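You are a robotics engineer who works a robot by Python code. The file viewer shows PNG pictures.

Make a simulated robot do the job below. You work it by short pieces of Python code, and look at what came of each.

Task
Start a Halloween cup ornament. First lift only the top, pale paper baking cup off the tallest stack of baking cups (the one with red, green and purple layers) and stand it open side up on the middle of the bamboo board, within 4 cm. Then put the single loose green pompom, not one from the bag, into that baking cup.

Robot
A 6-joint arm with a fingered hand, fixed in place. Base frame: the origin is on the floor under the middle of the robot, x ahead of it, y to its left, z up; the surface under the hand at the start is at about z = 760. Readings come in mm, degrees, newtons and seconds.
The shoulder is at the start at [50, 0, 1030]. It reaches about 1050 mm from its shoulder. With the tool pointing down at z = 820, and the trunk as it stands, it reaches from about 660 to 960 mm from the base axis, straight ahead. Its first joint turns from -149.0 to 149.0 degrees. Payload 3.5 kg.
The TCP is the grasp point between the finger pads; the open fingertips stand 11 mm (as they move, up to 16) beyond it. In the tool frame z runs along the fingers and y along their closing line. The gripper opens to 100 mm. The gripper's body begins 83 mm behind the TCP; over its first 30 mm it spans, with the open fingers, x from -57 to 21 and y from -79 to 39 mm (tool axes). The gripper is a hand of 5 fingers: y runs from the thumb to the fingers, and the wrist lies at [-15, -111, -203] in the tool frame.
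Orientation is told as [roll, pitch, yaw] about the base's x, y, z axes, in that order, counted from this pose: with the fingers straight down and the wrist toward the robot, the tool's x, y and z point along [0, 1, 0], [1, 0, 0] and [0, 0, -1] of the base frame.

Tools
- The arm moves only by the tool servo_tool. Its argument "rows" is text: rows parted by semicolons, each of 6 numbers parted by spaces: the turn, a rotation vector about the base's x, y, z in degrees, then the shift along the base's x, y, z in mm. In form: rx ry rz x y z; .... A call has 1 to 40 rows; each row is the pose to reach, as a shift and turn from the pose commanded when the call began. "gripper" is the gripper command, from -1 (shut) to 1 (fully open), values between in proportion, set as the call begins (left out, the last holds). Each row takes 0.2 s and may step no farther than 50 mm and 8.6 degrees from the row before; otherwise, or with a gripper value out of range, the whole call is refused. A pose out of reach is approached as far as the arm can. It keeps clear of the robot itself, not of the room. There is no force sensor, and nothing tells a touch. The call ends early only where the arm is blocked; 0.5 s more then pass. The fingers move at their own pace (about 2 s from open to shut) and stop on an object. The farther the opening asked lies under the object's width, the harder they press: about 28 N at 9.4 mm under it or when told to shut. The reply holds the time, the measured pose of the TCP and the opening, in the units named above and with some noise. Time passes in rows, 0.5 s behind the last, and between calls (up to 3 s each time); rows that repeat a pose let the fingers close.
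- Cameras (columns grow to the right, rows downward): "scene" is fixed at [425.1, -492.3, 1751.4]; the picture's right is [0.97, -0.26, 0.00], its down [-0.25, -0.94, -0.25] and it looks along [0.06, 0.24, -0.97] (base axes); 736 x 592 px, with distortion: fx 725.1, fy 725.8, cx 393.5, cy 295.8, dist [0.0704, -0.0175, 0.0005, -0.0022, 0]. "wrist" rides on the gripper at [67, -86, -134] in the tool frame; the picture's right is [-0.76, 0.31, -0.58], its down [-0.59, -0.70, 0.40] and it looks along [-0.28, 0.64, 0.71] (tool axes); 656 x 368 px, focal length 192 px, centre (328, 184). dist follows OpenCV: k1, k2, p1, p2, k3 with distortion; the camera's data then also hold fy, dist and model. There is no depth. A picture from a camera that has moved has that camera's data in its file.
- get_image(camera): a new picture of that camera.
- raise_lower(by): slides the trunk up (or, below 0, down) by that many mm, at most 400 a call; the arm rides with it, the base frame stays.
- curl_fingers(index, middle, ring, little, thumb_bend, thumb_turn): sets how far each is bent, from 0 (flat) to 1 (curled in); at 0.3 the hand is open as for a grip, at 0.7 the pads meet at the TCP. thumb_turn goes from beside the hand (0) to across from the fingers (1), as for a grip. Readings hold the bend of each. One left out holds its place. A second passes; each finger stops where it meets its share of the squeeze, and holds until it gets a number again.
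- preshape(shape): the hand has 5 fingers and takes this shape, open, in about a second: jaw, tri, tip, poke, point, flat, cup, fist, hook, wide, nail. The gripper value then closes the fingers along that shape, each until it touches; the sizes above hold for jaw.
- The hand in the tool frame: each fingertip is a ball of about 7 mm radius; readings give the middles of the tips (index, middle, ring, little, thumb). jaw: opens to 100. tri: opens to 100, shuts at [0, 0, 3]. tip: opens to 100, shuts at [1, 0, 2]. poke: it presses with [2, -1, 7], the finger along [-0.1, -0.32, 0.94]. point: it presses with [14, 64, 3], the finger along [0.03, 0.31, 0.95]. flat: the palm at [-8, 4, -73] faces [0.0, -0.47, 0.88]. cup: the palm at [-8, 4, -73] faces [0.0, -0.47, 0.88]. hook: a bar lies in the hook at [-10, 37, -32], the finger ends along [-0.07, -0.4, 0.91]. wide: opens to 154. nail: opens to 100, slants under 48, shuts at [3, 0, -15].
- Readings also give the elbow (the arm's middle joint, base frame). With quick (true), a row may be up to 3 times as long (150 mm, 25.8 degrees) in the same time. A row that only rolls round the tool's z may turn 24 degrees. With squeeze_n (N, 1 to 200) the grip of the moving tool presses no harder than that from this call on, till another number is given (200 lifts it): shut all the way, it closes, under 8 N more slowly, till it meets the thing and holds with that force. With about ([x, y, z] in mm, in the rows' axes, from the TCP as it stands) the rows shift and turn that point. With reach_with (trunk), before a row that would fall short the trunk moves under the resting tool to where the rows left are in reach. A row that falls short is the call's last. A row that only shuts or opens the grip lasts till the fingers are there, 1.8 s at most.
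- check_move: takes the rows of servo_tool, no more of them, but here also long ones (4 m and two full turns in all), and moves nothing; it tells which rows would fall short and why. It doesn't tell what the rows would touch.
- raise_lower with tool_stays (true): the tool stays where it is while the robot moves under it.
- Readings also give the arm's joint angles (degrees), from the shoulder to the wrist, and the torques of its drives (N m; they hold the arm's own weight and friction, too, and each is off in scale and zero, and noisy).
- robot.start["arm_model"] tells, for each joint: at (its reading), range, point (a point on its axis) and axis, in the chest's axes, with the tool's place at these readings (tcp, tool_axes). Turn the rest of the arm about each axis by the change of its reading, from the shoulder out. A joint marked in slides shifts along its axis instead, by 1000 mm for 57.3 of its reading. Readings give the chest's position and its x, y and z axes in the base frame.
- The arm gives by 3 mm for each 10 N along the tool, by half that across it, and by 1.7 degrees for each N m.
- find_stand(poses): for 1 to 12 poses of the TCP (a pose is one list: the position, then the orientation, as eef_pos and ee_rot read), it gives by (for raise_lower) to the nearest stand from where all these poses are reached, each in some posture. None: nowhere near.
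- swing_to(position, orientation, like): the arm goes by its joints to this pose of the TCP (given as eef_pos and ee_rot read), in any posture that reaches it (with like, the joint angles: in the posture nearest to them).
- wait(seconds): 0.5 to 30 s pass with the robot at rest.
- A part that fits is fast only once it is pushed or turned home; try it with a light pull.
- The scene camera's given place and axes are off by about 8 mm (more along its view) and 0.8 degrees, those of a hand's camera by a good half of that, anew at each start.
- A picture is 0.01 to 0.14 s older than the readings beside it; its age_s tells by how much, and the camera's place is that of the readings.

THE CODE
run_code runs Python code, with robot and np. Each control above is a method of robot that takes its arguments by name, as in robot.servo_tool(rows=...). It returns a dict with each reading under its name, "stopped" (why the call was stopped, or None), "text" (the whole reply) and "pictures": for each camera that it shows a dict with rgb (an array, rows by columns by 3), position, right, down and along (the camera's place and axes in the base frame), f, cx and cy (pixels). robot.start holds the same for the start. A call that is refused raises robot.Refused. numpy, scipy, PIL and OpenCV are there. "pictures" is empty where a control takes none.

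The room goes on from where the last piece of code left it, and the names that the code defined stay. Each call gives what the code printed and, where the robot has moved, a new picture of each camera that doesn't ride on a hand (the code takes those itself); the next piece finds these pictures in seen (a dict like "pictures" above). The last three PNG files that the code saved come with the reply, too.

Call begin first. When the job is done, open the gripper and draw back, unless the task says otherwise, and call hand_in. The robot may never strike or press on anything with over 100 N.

Request:
begin()

```text
The code runs in /workdir/runs/start0.
time_s: 0.0
eef_pos: [585.1, -197.5, 1100.7]
ee_rot: [0.0, 0.0, 0.0]
opening: 100.1
shape: jaw
bend: [0.3, 0.3, 0.3, 0.3, 0.3, 0.98]
fingertips: [[5.5, 55.4, 0.0], [-10.8, 56.8, 4.5], [-27.3, 57.2, 0.2], [-42.8, 53.3, -20.8], [0.6, -58.1, 2.6]]
joint angles: [26.6, 119.9, 0.0, 3.9, 15.7, -86.1, -22.9]
joint torques: [-0.96, 18.88, 0.44, 14.23, 0.17, 0.82, 0.16]
elbow: [398.3, -174.5, 1251.6]
trunk travel left (down, up): [-525.0, 185.0]
chest position: [-0.3, -0.2, 1029.9]
chest axes: [[1.0, 0.0, 0.0009], [0.0, 1.0, -0.0002], [-0.0009, 0.0002, 1.0]]
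at 0 s; pictures: scene
```

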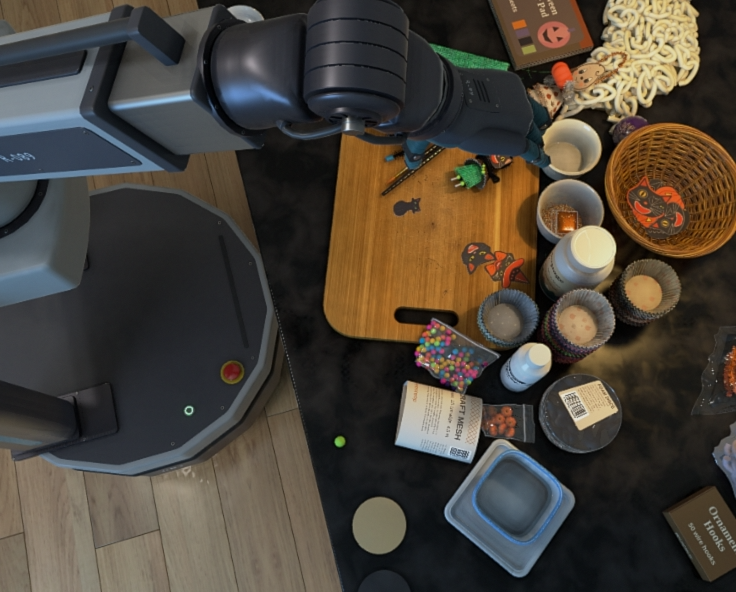

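```python
import numpy as np, cv2
from PIL import Image
print(robot.start.keys())
print(robot.start['arm_model'])
s=robot.get_image(camera='scene'); w=robot.get_image(camera='wrist')
print(s['text']); print(w['text'])
S=s['pictures']['scene']; W=w['pictures']['wrist']
print({k:v for k,v in S.items() if k!='rgb'}); print({k:v for k,v in W.items() if k!='rgb'})
def save(img,name,box=None,sc=2):
    a=img
    if box: a=a[box[1]:box[3],box[0]:box[2]]
    Image.fromarray(np.asarray(a,dtype=np.uint8)).resize((int(a.shape[1]*sc),int(a.shape[0]*sc)),Image.LANCZOS).save(name)
save(S['rgb'],'s.png',sc=2); save(S['rgb'],'s2.png',(450,220,700,400),5); save(W['rgb'],'w.png',sc=2)
```

```text
dict_keys(['stopped', 'text', 'time_s', 'eef_pos', 'ee_rot', 'opening', 'shape', 'bend', 'fingertips', 'joint angles', 'joint torques', 'elbow', 'trunk travel left (down, up)', 'chest position', 'chest axes', 'pictures', 'arm_model'])
{'at': [26.62, 119.87, 0.0, 3.91, 15.67, -86.06, -22.92], 'range': [[-147.0, 147.0], [38.0, 138.0], [0.0, 0.0], [0.0, 19.0], [-164.0, 164.0], [-115.0, 115.0], [-172.0, 172.0]], 'point': [[50.8, -0.2, -129.7], [50.9, -0.2, 0.3], [330.1, -140.1, 179.3], [398.6, -174.4, 223.2], [398.6, -174.4, 223.2], [476.2, -213.3, 273.0], [515.3, -213.3, 221.0]], 'axis': [[-0.0009, 0.0002, -1.0], [-0.4481, -0.894, 0.0002], [0.0, 0.0, 0.0], [0.7756, -0.3886, 0.4973], [0.7756, -0.3886, 0.4973], [-0.3113, -0.921, -0.2342], [0.6011, 0.0, -0.7992]], 'slides': [False, False, False, True, False, False, False], 'tcp': [587.2, -198.3, 69.9], 'tool_axes': [[0.0001, 1.0, 0.0001], [1.0, -0.0001, -0.0009], [-0.0009, 0.0001, -1.0]]}
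taken
taken
{'position': array([ 425.1, -492.3, 1751.4]), 'right': array([ 0.9659, -0.259 ,  0.    ]), 'down': array([-0.251 , -0.936 , -0.2467]), 'along': array([ 0.0639,  0.2383, -0.9691]), 'f': 725.1, 'cx': 393.5, 'cy': 295.8, 'fy': 725.8, 'dist': array([ 0.0704, -0.0175,  0.0005, -0.0022,  0.    ]), 'model': 'radial', 'age_s': 0.026}
{'position': array([ 500.4, -132.2, 1235.5]), 'right': array([ 0.3056, -0.7576,  0.5768]), 'down': array([-0.7028, -0.5882, -0.4001]), 'along': array([ 0.6424, -0.2831, -0.7121]), 'f': 192.4, 'cx': 328.0, 'cy': 184.0, 'age_s': 0.031}
at 0 s; pictures: s.png, s2.png, w.png
```

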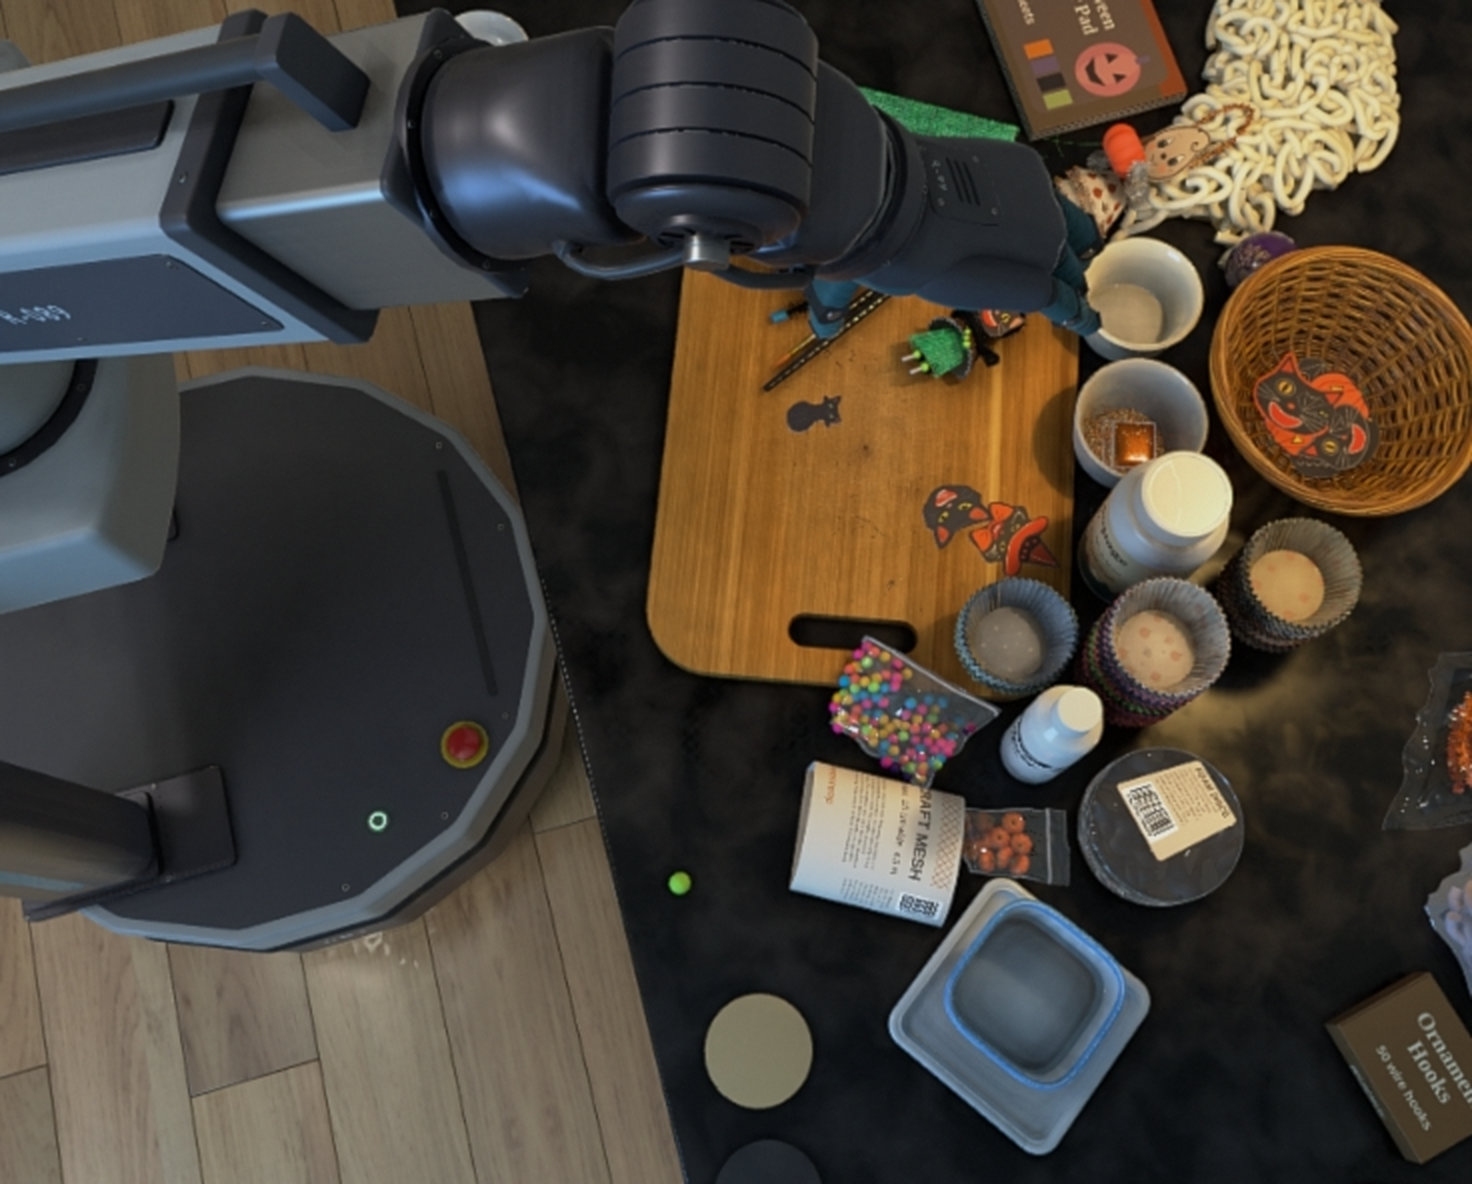

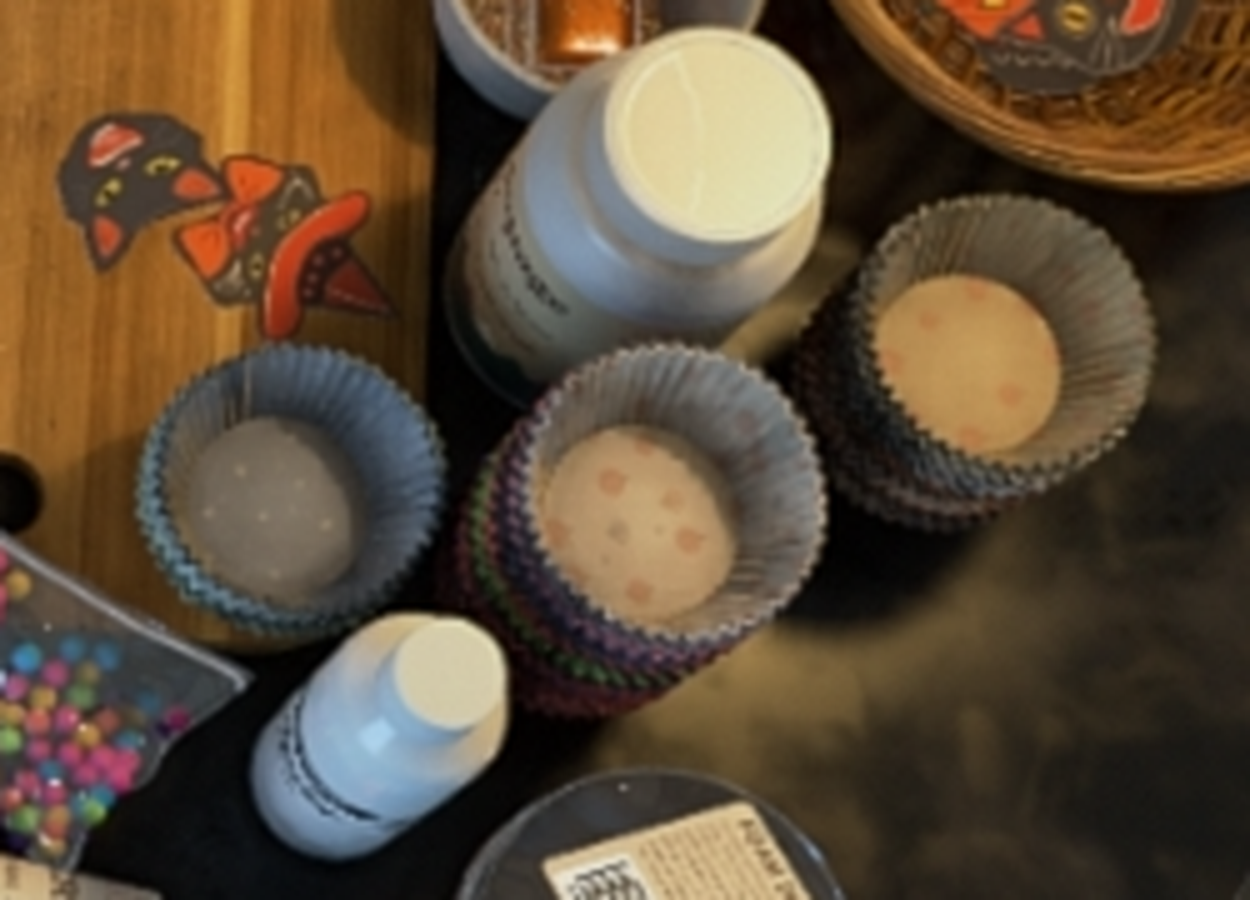

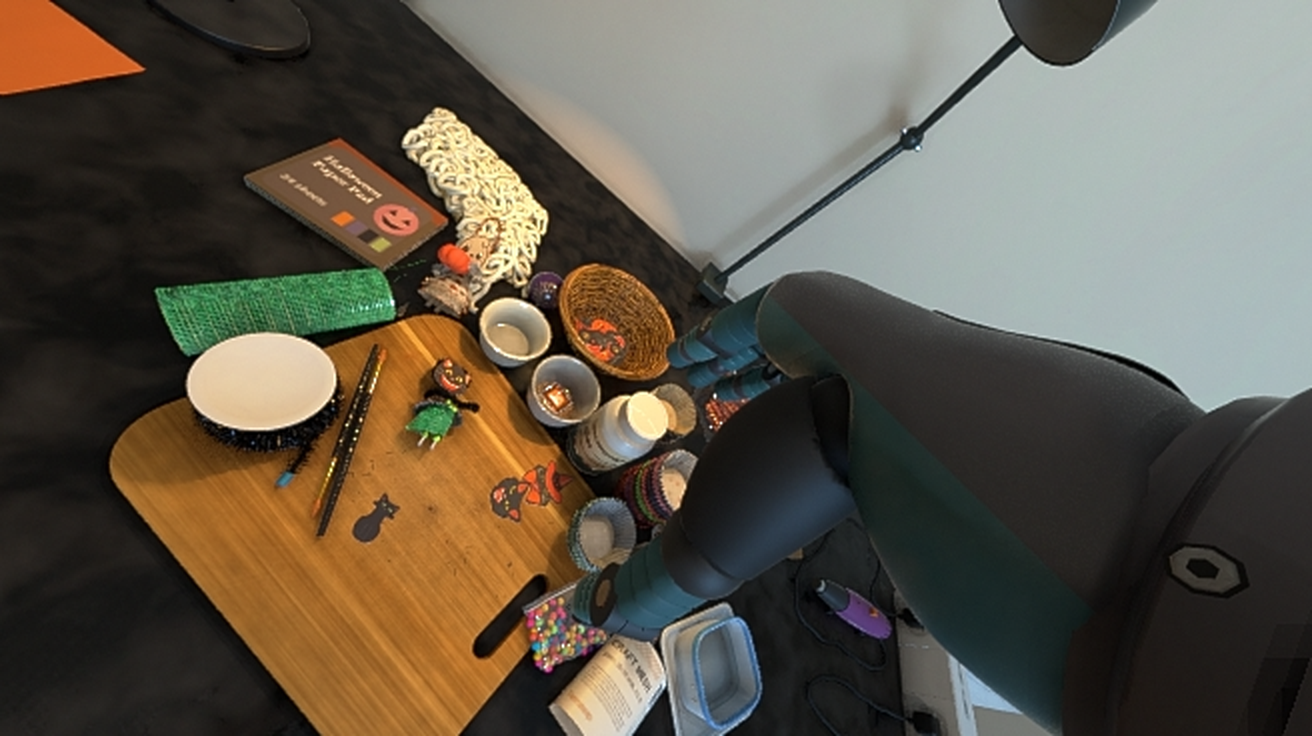

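```python
from scipy.spatial.transform import Rotation as Rot
def ray(C,u,v):
    if 'dist' in C:
        K=np.array([[C['f'],0,C['cx']],[0,C.get('fy',C['f']),C['cy']],[0,0,1]])
        p=cv2.undistortPoints(np.array([[[u,v]]],float),K,np.array(C['dist']))[0,0]
    else: p=[(u-C['cx'])/C['f'],(v-C['cy'])/C['f']]
    d=p[0]*C['right']+p[1]*C['down']+C['along']
    return d/np.linalg.norm(d)
def onz(C,u,v,z):
    d=ray(C,u,v); return C['position']+d*(z-C['position'][2])/d[2]
def proj(C,P):
    P=np.atleast_2d(np.array(P,float))-C['position']
    q=np.stack([P@C['right'],P@C['down'],P@C['along']],1)
    x=q[:,0]/q[:,2]; y=q[:,1]/q[:,2]
    if 'dist' in C:
        k1,k2,p1,p2,k3=C['dist']; r2=x*x+y*y; f=1+k1*r2+k2*r2*r2+k3*r2**3
        x,y=x*f+2*p1*x*y+p2*(r2+2*x*x), y*f+p1*(r2+2*y*y)+2*p2*x*y
    return np.stack([C['f']*x+C['cx'],C.get('fy',C['f'])*y+C['cy']],1)
def tri(obs):
    A=np.zeros((3,3));b=np.zeros(3)
    for C,u,v in obs:
        d=ray(C,u,v);M=np.eye(3)-np.outer(d,d);A+=M;b+=M@C['position']
    P=np.linalg.solve(A,b)
    return P,[float(np.round(np.linalg.norm(np.cross(P-C['position'],ray(C,u,v))),1)) for C,u,v in obs]
np.set_printoptions(precision=1,suppress=True)
S0,W0=S,W
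print('pompom',onz(S,339.7,441.3,766))
print('cat',tri([(S,407,207),(W,187,260)]))
print('bottle cap',tri([(S,593.5,247),(W,323.5,207.5)]))
print('blue cup bottom',tri([(S,504,322),(W,298,269)]))
print('bowl',tri([(S,571.5,148),(W,257,165)]))
print('stack rim',[onz(S,585,318.5,z) for z in (800,820,840,860)])
print('stack rim L/R',onz(S,555.5,318,850),onz(S,615,318,850))
print('lamp',ray(W,530,15), ray(W,455,69), onz(W,356,143,760))
```

```text
pompom [ 369.4 -424.1  766. ]
cat (array([ 550.6, -116.8,  738. ]), [4.0, 4.0])
bottle cap (array([ 741. , -283. ,  891.1]), [3.4, 3.4])
blue cup bottom (array([ 628.2, -328.4,  783.8]), [3.3, 3.3])
bowl (array([ 795.3, -107.9,  792.2]), [5.0, 5.0])
stack rim [array([ 727.4, -355. ,  800. ]), array([ 721.1, -357.9,  820. ]), array([ 714.7, -360.8,  840. ]), array([ 708.4, -363.6,  860. ])]
stack rim L/R [ 675.8 -352.   850. ] [ 748.2 -371.3  850. ]
lamp [ 0.9 -0.3  0.1] [ 0.9 -0.3 -0.1] [1233.2 -366.9  760. ]
at 0 s; pictures: none, as the robot has not moved
```

```python
R0=np.array([[0,1,0],[1,0,0],[0,0,-1]],float).T
def Rof(rpy): return Rot.from_euler('xyz',rpy,degrees=True).as_matrix()@R0
def rpyof(R): return Rot.from_matrix(R@R0.T).as_euler('xyz',degrees=True)
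cmd={'p':np.array(robot.start['eef_pos'],float),'R':Rof(robot.start['ee_rot'])}
last={'r':robot.start}
def brief(r):
    print('t',r['time_s'],'pos',r['eef_pos'],'rot',r['ee_rot'],'open',r['opening'],'stop',r['stopped'],'q',r['joint angles'],'trunk',r['trunk travel left (down, up)'])
def mkrows(p,R,step=25,astep=5,p0=None,Ra=None):
    p0=cmd['p'] if p0 is None else p0; Ra=cmd['R'] if Ra is None else Ra
    dp=np.array(p,float)-p0; rv=np.degrees(Rot.from_matrix(R@Ra.T).as_rotvec())
    n=int(max(1,np.ceil(np.linalg.norm(dp)/step),np.ceil(np.linalg.norm(rv)/astep)))
    return [np.r_[rv*(i/n),dp*(i/n)] for i in range(1,n+1)]
def fmt(rows): return '; '.join(' '.join('%.3f'%x for x in r) for r in rows)
def check(p,rpy=None):
    R=cmd['R'] if rpy is None else (Rof(rpy) if np.ndim(rpy)==1 else rpy)
    r=robot.check_move(rows=fmt(mkrows(p,R,50,8))); print(r['text']); return r
def move(p=None,rpy=None,step=25,astep=5,hold=0,quiet=False,**kw):
    p=cmd['p'] if p is None else np.array(p,float)
    R=cmd['R'] if rpy is None else (Rof(rpy) if np.ndim(rpy)==1 else rpy)
    rows=mkrows(p,R,step,astep); rows+= [rows[-1]]*hold
    assert len(rows)<=40,len(rows)
    r=robot.servo_tool(rows=fmt(rows),**kw)
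    last['r']=r
    err=np.linalg.norm(np.array(r['eef_pos'])-p)
    if r['stopped'] or err>8:
        print('!!! stopped/short',r['text'])
        cmd['p']=np.array(r['eef_pos'],float); cmd['R']=Rof(r['ee_rot'])
        raise RuntimeError('short')
    cmd['p']=p.copy(); cmd['R']=R.copy()
    if not quiet: brief(r)
    return r
def pic(c='wrist'):
    r=robot.get_image(camera=c); C=r['pictures'][c]; C['rd']=last['r']; return C
check([585,-330,1100])
move([585,-330,1100])
W1=pic(); save(W1['rgb'],'w.png',sc=2)
```

```text
every row is in reach
fingertips at the last pose, as now bent (base frame): [[641.0, -325.0, 1099.0], [643.0, -342.0, 1095.0], [643.0, -359.0, 1099.0], [639.0, -374.0, 1120.0], [528.0, -331.0, 1096.0]]
t 2.3 pos [586.6, -330.4, 1100.7] rot [0.0, -0.1, 0.0] open 100.1 stop None q [39.0, 116.4, 0.0, 7.6, 22.3, -86.3, -34.4] trunk [-525.0, 185.0]
at 2 s; pictures: scene, w.png
```

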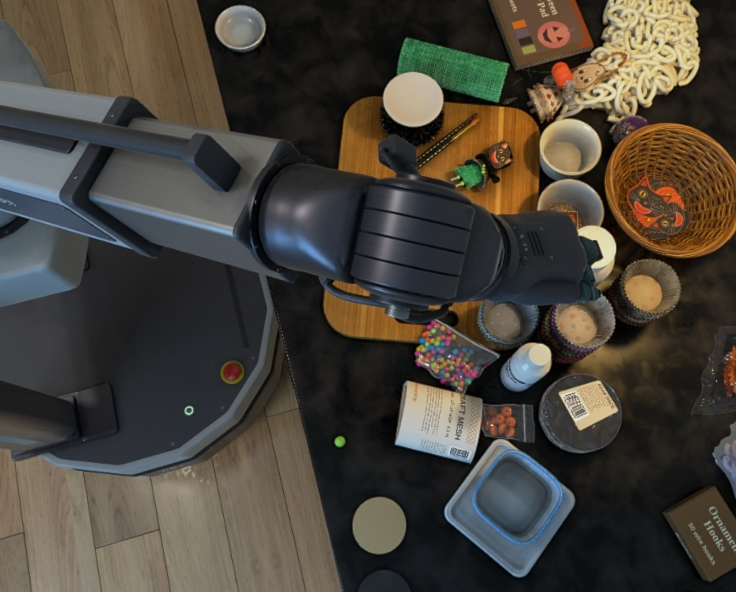

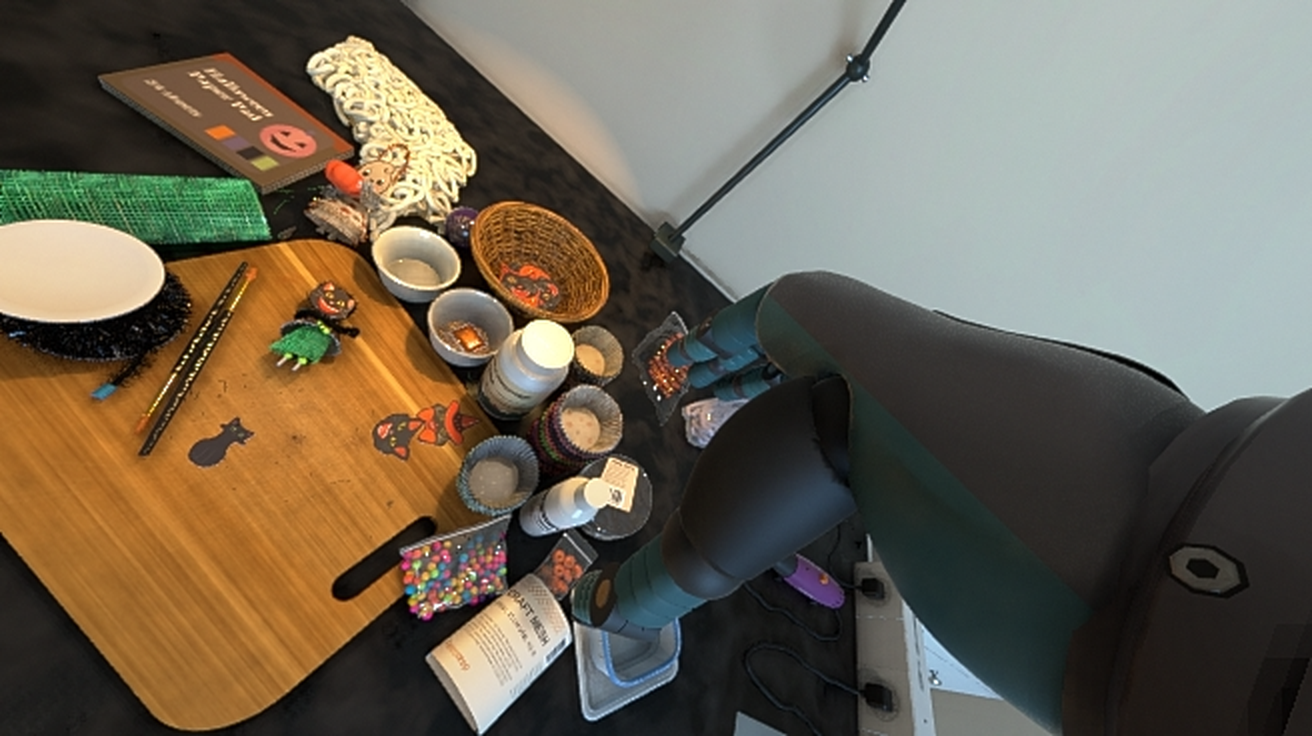

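```python
S1=seen['scene']
print('lamp joint',tri([(W0,455.5,69.5),(W1,428.5,33.5)]))
print('lamp base',tri([(W0,356,140),(W1,333.5,119)]))
print('cat',tri([(W0,187,260),(W1,110.5,221)]))
print('cap',tri([(W0,323.5,207.5),(W1,274,172.5)]))
print('cap2',tri([(S0,539.7,354.7),(W1,298.5,246.5)]))
print('rim',tri([(S0,585,318.5),(W1,295,209.5)]))
for nm,(u,v) in dict(head=(530,15),neck=(509,21)).items():
    d=ray(W0,u,v); print(nm,[W0['position']+d*t for t in (400,500,600)])
move([600,-420,1040])
W2=pic(); save(W2['rgb'],'w.png',sc=2)
```

```text
lamp joint (array([1220.6, -380.3, 1182.6]), [0.5, 0.5])
lamp base (array([1210.1, -348.9,  786.3]), [0.2, 0.2])
cat (array([ 551.1, -118.1,  775.5]), [0.6, 0.6])
cap (array([ 737.1, -278.1,  899.7]), [1.2, 1.2])
cap2 (array([ 633.3, -395.9,  892.8]), [1.7, 1.7])
rim (array([ 708.3, -363.3,  867.8]), [2.7, 2.7])
head [array([ 873.3, -264.8, 1293.3]), array([ 966.6, -297.9, 1307.7]), array([1059.8, -331.1, 1322.2])]
neck [array([ 878.6, -255.5, 1277.5]), array([ 973.1, -286.4, 1288. ]), array([1067.7, -317.2, 1298.5])]
t 3.9 pos [601.1, -420.7, 1039.1] rot [0.1, -0.1, 0.0] open 100.1 stop None q [44.7, 108.9, 0.0, 10.0, 25.4, -81.6, -42.2] trunk [-525.0, 185.0]
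at 4 s; pictures: scene, w.png
```

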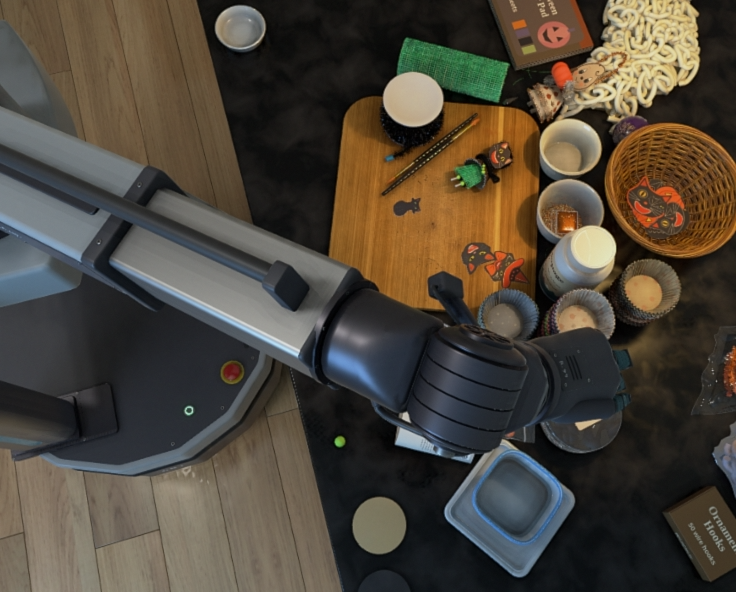

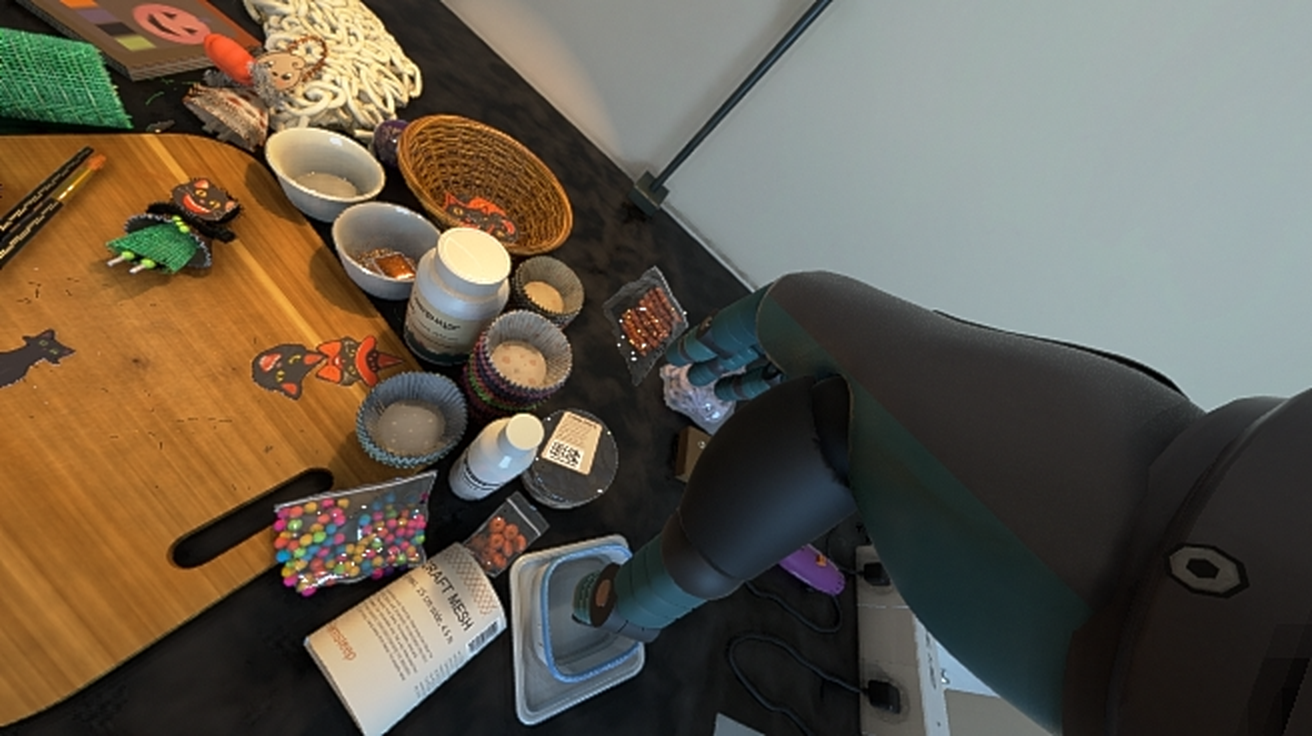

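```python
views=[W0,W1,W2]
move([680,-400,975])
W3=pic(); views.append(W3); save(W3['rgb'],'w.png',sc=2)
uv=proj(W3,[708,-363,850])[0]; print(uv)
u,v=uv.astype(int); save(W3['rgb'],'w2.png',(u-70,v-60,u+70,v+60),8)
```

```text
t 5.4 pos [681.3, -401.9, 974.1] rot [0.0, -0.1, 0.0] open 100.1 stop None q [38.6, 102.5, 0.0, 11.6, 23.1, -73.3, -39.5] trunk [-525.0, 185.0]
[259.3 213.9]
at 5 s; pictures: scene, w.png, w2.png
```

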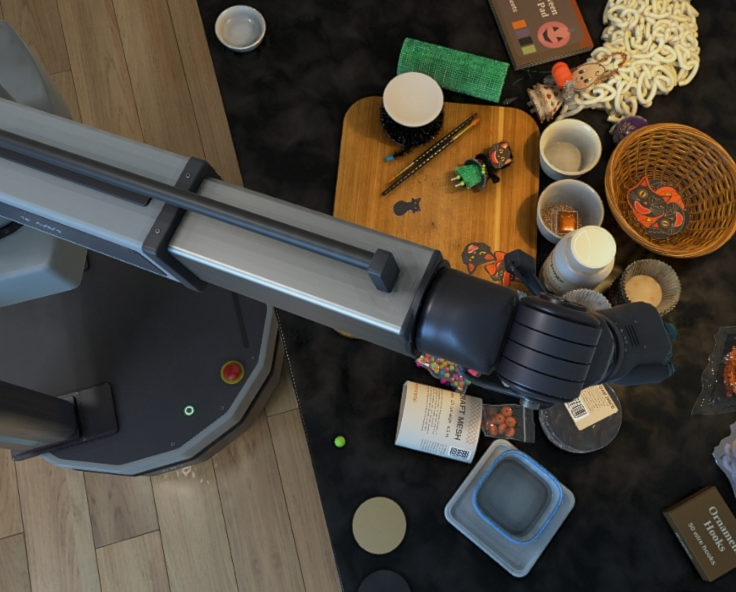

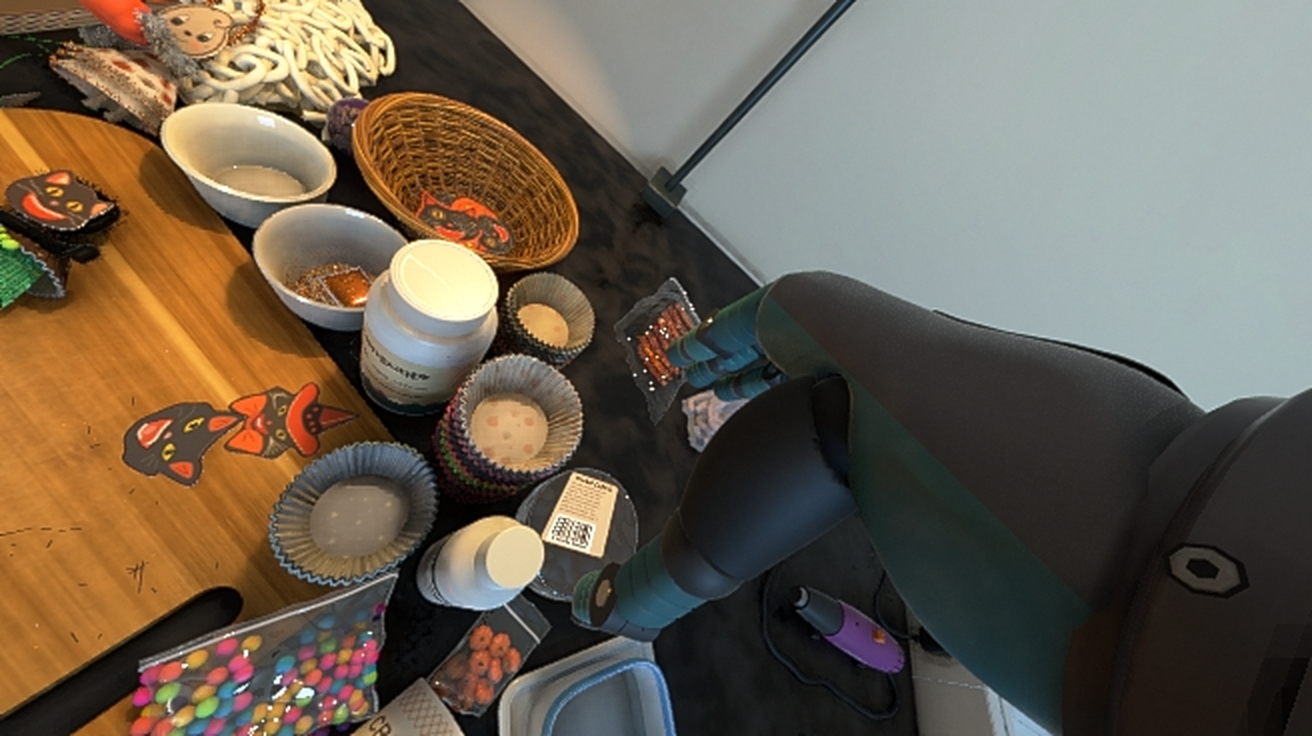

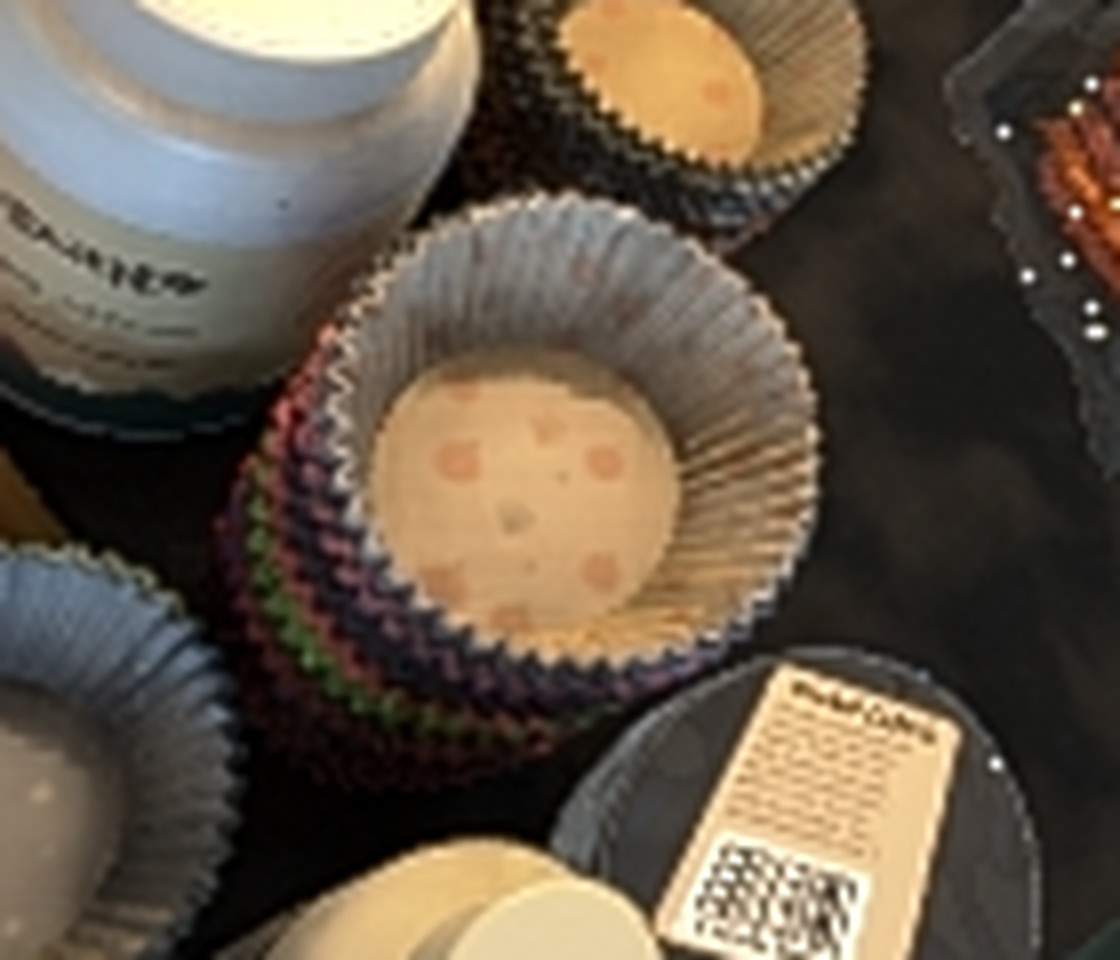

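```python
move([680,-430,1120])
r=check([700,-450,1230],[90,0,-88])
```

```text
t 7.0 pos [681.5, -429.7, 1119.7] rot [0.0, -0.1, 0.0] open 100.1 stop None q [40.6, 113.1, 0.0, 15.2, 23.2, -83.8, -37.0] trunk [-525.0, 185.0]
every row is in reach
fingertips at the last pose, as now bent (base frame): [[703.0, -506.0, 1235.0], [707.0, -507.0, 1218.0], [703.0, -508.0, 1201.0], [682.0, -504.0, 1186.0], [702.0, -392.0, 1229.0]]
at 7 s; pictures: scene
```

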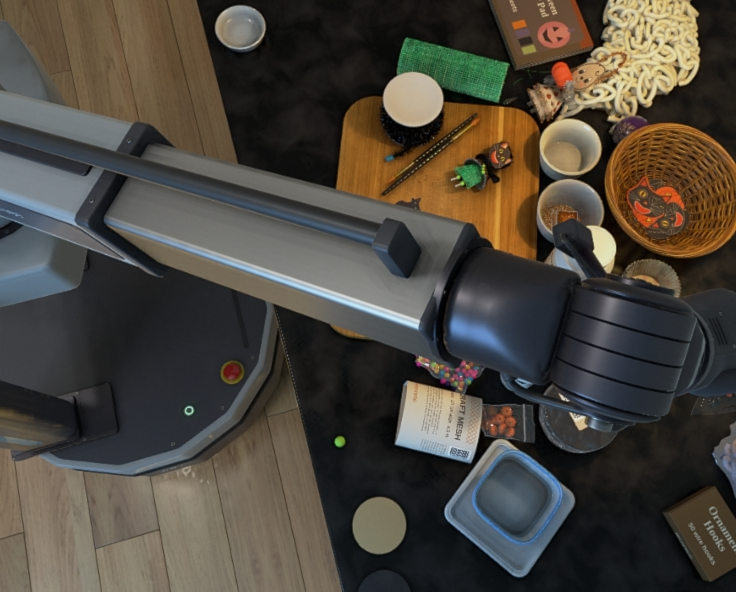

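```python
P=np.array([600,-480,1280.])
print(proj(S0,P))
x=S0['position']-P; x/=np.linalg.norm(x)
h=np.array([550,-480,0.]); h-=x*(h@x); h/=np.linalg.norm(h)
k=np.cross(h,x)  # so that x,k,h right handed
z=0.8*h-0.6*k; y=np.cross(z,x)
Rs=np.stack([x,y,z],1); print(np.linalg.det(Rs),rpyof(Rs), P+Rs@np.array([-15,-111,-203]))
r=check(P,Rs)
```

```text
[[650.6 390.4]]
0.9999999999999998 [110.1   3.5 -95.5] [ 426.4 -346.9 1203.1]
would fall short: row 18 (row 18: the arm can't take that pose from this posture; short by 3.0 mm and 2.0 degrees; another posture of the arm reaches the last pose; with reach_with the robot looks for a place from which the rows are in reach)
fingertips at the last pose, as now bent (base frame): [[594.0, -535.0, 1282.0], [603.0, -537.0, 1267.0], [605.0, -537.0, 1250.0], [591.0, -530.0, 1229.0], [610.0, -423.0, 1284.0]]
at 7 s; pictures: scene
```

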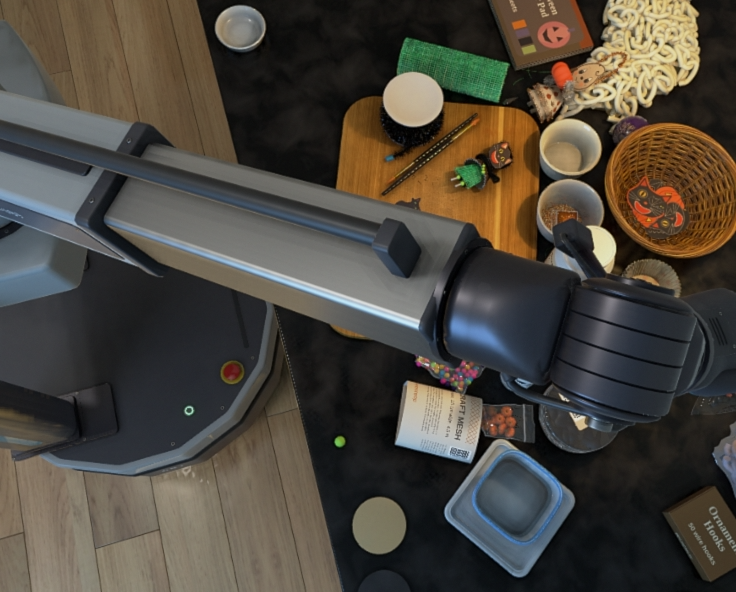

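```python
P=np.array([610,-510,1280.])
for rpy in ([105,0,-95],[100,0,-95],[105,-10,-90],[100,-10,-90]):
    r=check(P,rpy)
```

```text
every row is in reach
fingertips at the last pose, as now bent (base frame): [[605.0, -565.0, 1285.0], [613.0, -568.0, 1270.0], [613.0, -568.0, 1252.0], [597.0, -563.0, 1232.0], [619.0, -453.0, 1280.0]]
every row is in reach
fingertips at the last pose, as now bent (base frame): [[605.0, -565.0, 1285.0], [612.0, -568.0, 1269.0], [611.0, -568.0, 1252.0], [593.0, -562.0, 1233.0], [619.0, -453.0, 1280.0]]
every row is in reach
fingertips at the last pose, as now bent (base frame): [[610.0, -564.0, 1295.0], [618.0, -568.0, 1280.0], [618.0, -571.0, 1263.0], [602.0, -571.0, 1242.0], [614.0, -453.0, 1270.0]]
every row is in reach
fingertips at the last pose, as now bent (base frame): [[610.0, -564.0, 1295.0], [617.0, -568.0, 1279.0], [616.0, -571.0, 1262.0], [598.0, -571.0, 1243.0], [614.0, -453.0, 1270.0]]
at 7 s; pictures: scene
```

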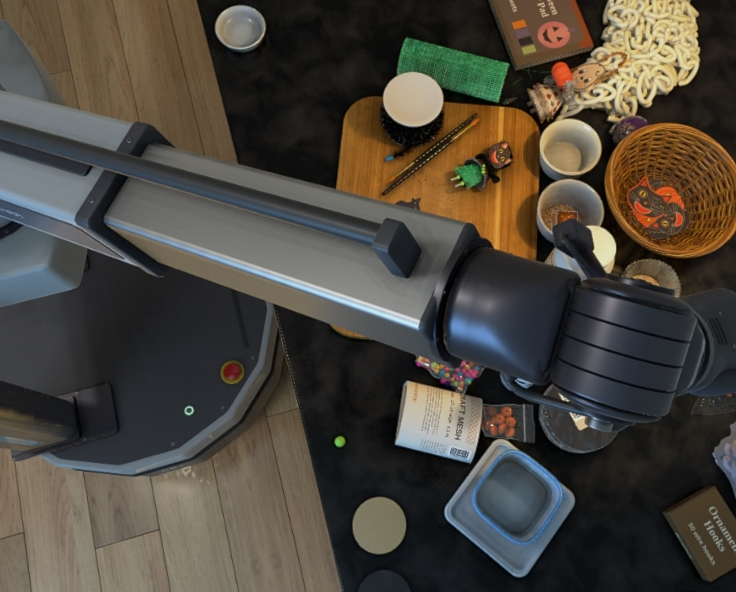

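```python
move(P,[108,0,-95])
def tool2base(q,r=None):
    r=r or last['r']; return np.array(r['eef_pos'])+np.atleast_2d(np.array(q,float))@Rof(r['ee_rot']).T
def grip(g,n=3,**kw):
    r=robot.servo_tool(rows='; '.join(['0 0 0 0 0 0']*n),gripper=g,**kw); last['r']=r; return r
def handcrop():
    C=pic('scene'); r=last['r']
    im=np.clip((C['rgb']/255.)**0.6*255,0,255).astype(np.uint8)
    u0,v0=520,320
    im=cv2.resize(im[v0:v0+220,u0:u0+216],None,fx=2.5,fy=2.5,interpolation=cv2.INTER_CUBIC)
    for (u,v) in proj(C,tool2base(r['fingertips'])):
        cv2.circle(im,(int((u-u0+.5)*2.5),int((v-v0+.5)*2.5)),2,(255,0,0),-1)
    print(r['shape'],r['opening'],r['bend'],r['fingertips'])
    return im
ims=[handcrop()]
for g in (0.4,-0.3,-1):
    grip(g); ims.append(handcrop())
last['r']=robot.preshape(shape='tip'); grip(0.4); ims.append(handcrop()); grip(-0.4); ims.append(handcrop())
Image.fromarray(np.vstack([np.hstack(ims[:3]),np.hstack(ims[3:])])).save('h.png')
```

```text
t 12.9 pos [611.3, -511.9, 1279.5] rot [108.1, -0.5, -94.9] open 100.1 stop None q [45.1, 107.5, 0.0, 5.2, 33.8, -3.5, 67.6] trunk [-525.0, 185.0]
jaw 100.1 [0.3, 0.3, 0.3, 0.3, 0.3, 0.98] [[5.5, 55.4, 0.0], [-10.8, 56.8, 4.5], [-27.3, 57.2, 0.2], [-42.8, 53.3, -20.8], [0.6, -58.1, 2.6]]
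jaw 69.5 [0.43, 0.41, 0.41, 0.42, 0.42, 0.99] [[6.6, 41.4, 3.8], [-11.2, 42.4, 4.1], [-27.5, 43.0, 0.4], [-43.1, 43.4, -16.4], [0.1, -41.3, 3.2]]
jaw 33.3 [0.56, 0.56, 0.56, 0.56, 0.57, 1.0] [[6.3, 24.9, 3.7], [-11.2, 23.9, 5.0], [-26.9, 25.4, 0.9], [-42.9, 26.9, -12.0], [0.8, -25.6, 3.2]]
jaw 0.0 [0.72, 0.72, 0.71, 0.72, 0.74, 1.0] [[6.9, 3.1, 1.4], [-11.6, 2.2, 2.7], [-26.8, 4.0, 0.8], [-42.6, 6.6, -11.4], [-0.3, 2.9, -0.4]]
tip 61.0 [0.43, 0.91, 0.93, 0.96, 0.42, 1.0] [[0.7, 41.6, 3.2], [-8.8, -12.9, -32.5], [-23.9, -17.3, -41.0], [-34.1, -15.4, -48.5], [1.1, -43.3, 2.8]]
tip 32.5 [0.58, 0.91, 0.93, 0.96, 0.58, 1.0] [[-0.5, 22.1, 3.7], [-8.8, -12.9, -32.5], [-23.9, -17.3, -41.0], [-34.2, -16.1, -48.5], [0.1, -22.8, 3.0]]
at 27 s; pictures: scene, h.png
```

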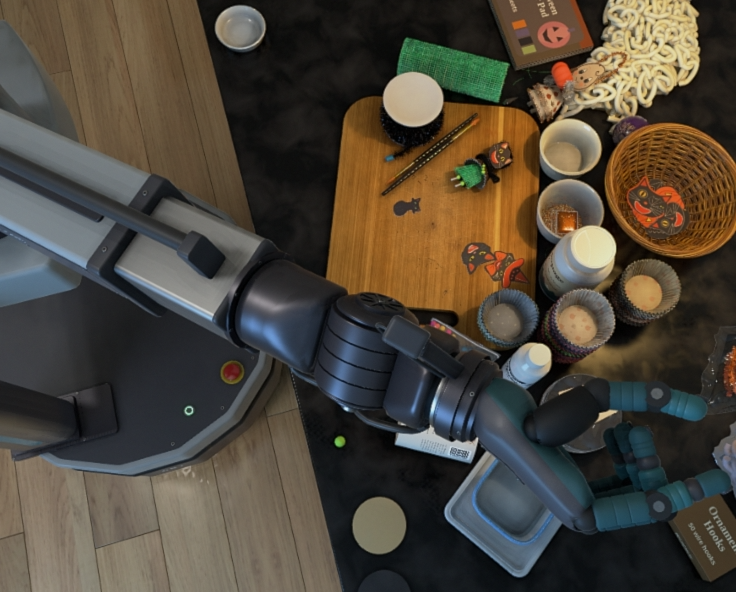

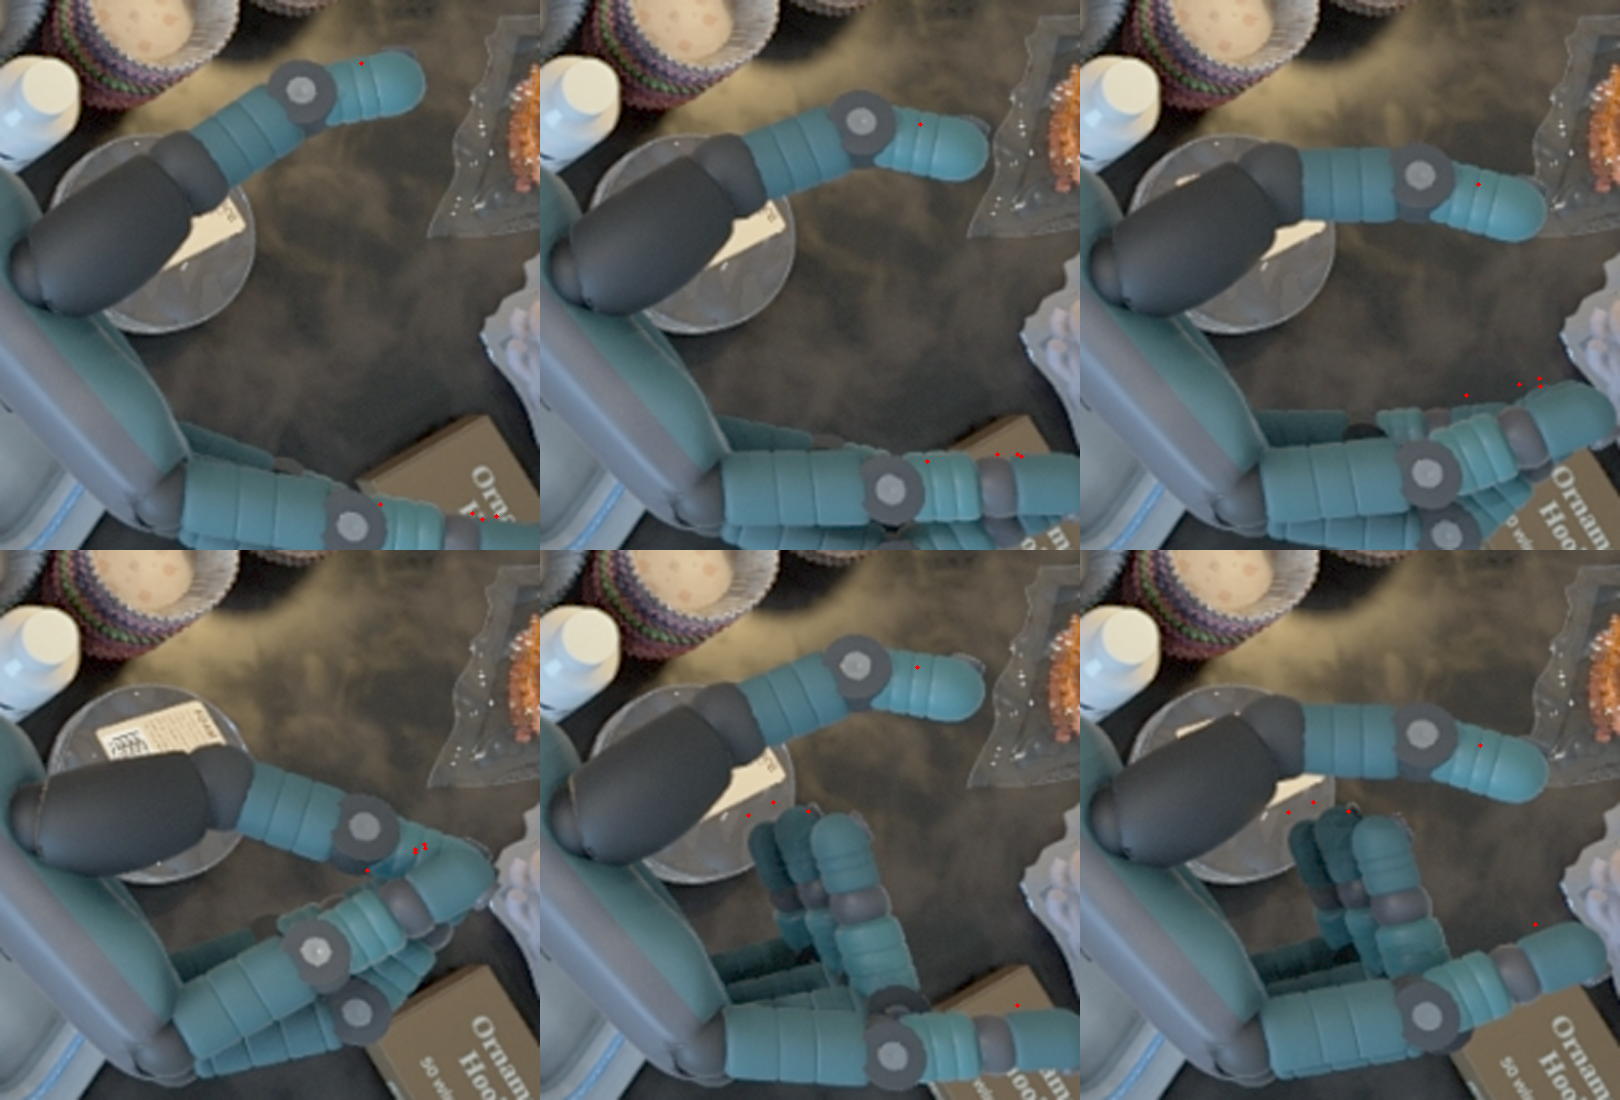

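```python
W4=pic(); save(W4['rgb'],'w4.png',sc=2)
move([680,-430,1120],[0,0,0])
poses=[([700,-430,1000],[0,0,0]),([720,-400,970],[0,0,-35]),([700,-400,960],[0,0,30]),([700,-380,1000],[0,15,60])]
for p,rpy in poses:
    rr=robot.check_move(rows=fmt(mkrows(p,Rof(rpy),50,8))); print(rr['text'].split('\n')[0])
    move(p,rpy); robot.wait(seconds=0.5); views.append(pic())
Image.fromarray(np.vstack([np.hstack([v['rgb'] for v in views[-4:-2]]),np.hstack([v['rgb'] for v in views[-2:]])])).save('w.png')
```

```text
t 33.1 pos [681.1, -430.5, 1119.5] rot [0.0, 0.2, 0.0] open 32.8 stop None q [40.5, 113.1, 0.0, 15.2, 23.0, -84.0, -37.0] trunk [-525.0, 185.0]
every row is in reach
t 34.6 pos [700.8, -430.7, 998.9] rot [0.0, 0.1, 0.0] open 32.8 stop None q [39.5, 103.8, 0.0, 13.9, 23.3, -75.0, -39.7] trunk [-525.0, 185.0]
every row is in reach
t 36.8 pos [721.2, -401.9, 969.4] rot [0.1, 0.0, -34.7] open 32.8 stop None q [31.5, 101.9, 0.0, 11.8, -2.1, -65.0, 3.5] trunk [-525.0, 185.0]
every row is in reach
t 40.2 pos [700.7, -403.0, 960.0] rot [-0.1, 0.3, 30.1] open 32.8 stop None q [39.8, 100.3, 0.0, 15.2, 34.1, -86.5, -67.8] trunk [-525.0, 185.0]
would fall short: row 1, 2, 3, 4, 5 (row 1: the arm would meet the robot's body; short by 7.0 mm and 5.0 degrees; no clear posture reaches the last pose from here; it does with the tool turned by [-7.0, -13.0, 4.0] degrees about the base axes; with reach_with the robot looks for a place from which the rows are in reach)
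!!! stopped/short time_s: 41.3
eef_pos: [700.8, -401.5, 962.0]
ee_rot: [-0.2, 0.8, 31.5]
opening: 32.8
shape: tip
bend: [0.58, 0.91, 0.94, 0.96, 0.58, 1.0]
fingertips: [[-0.5, 22.1, 3.7], [-8.8, -12.9, -32.5], [-23.9, -17.3, -41.0], [-34.2, -16.1, -48.5], [0.1, -22.8, 3.0]]
joint angles: [39.6, 100.5, 0.0, 15.4, 33.8, -87.6, -68.7]
joint torques: [-0.88, 27.33, 0.06, 4.81, 0.47, 0.27, 0.22]
elbow: [541.6, -406.3, 1148.3]
out of reach, approached as far as the arm can: row 1 (row 1: the arm would meet the robot's body; short by 4.0 mm and 3.0 degrees)
joints allow a turn about the tool's z of: [170.0, 0.0]
trunk travel left (down, up): [-525.0, 185.0]
chest position: [-0.3, -1.3, 1030.3]
chest axes: [[1.0, 0.0, 0.0006], [0.0, 1.0, 0.0003], [-0.0006, -0.0003, 1.0]]
Traceback (most recent call last):
  File "code10", line 7, in <module>
    move(p,rpy); robot.wait(seconds=0.5); views.append(pic())
    ~~~~^^^^^^^
  File "code3", line 29, in move
    raise RuntimeError('short')
RuntimeError: short
at 41 s; pictures: scene, w4.png
```

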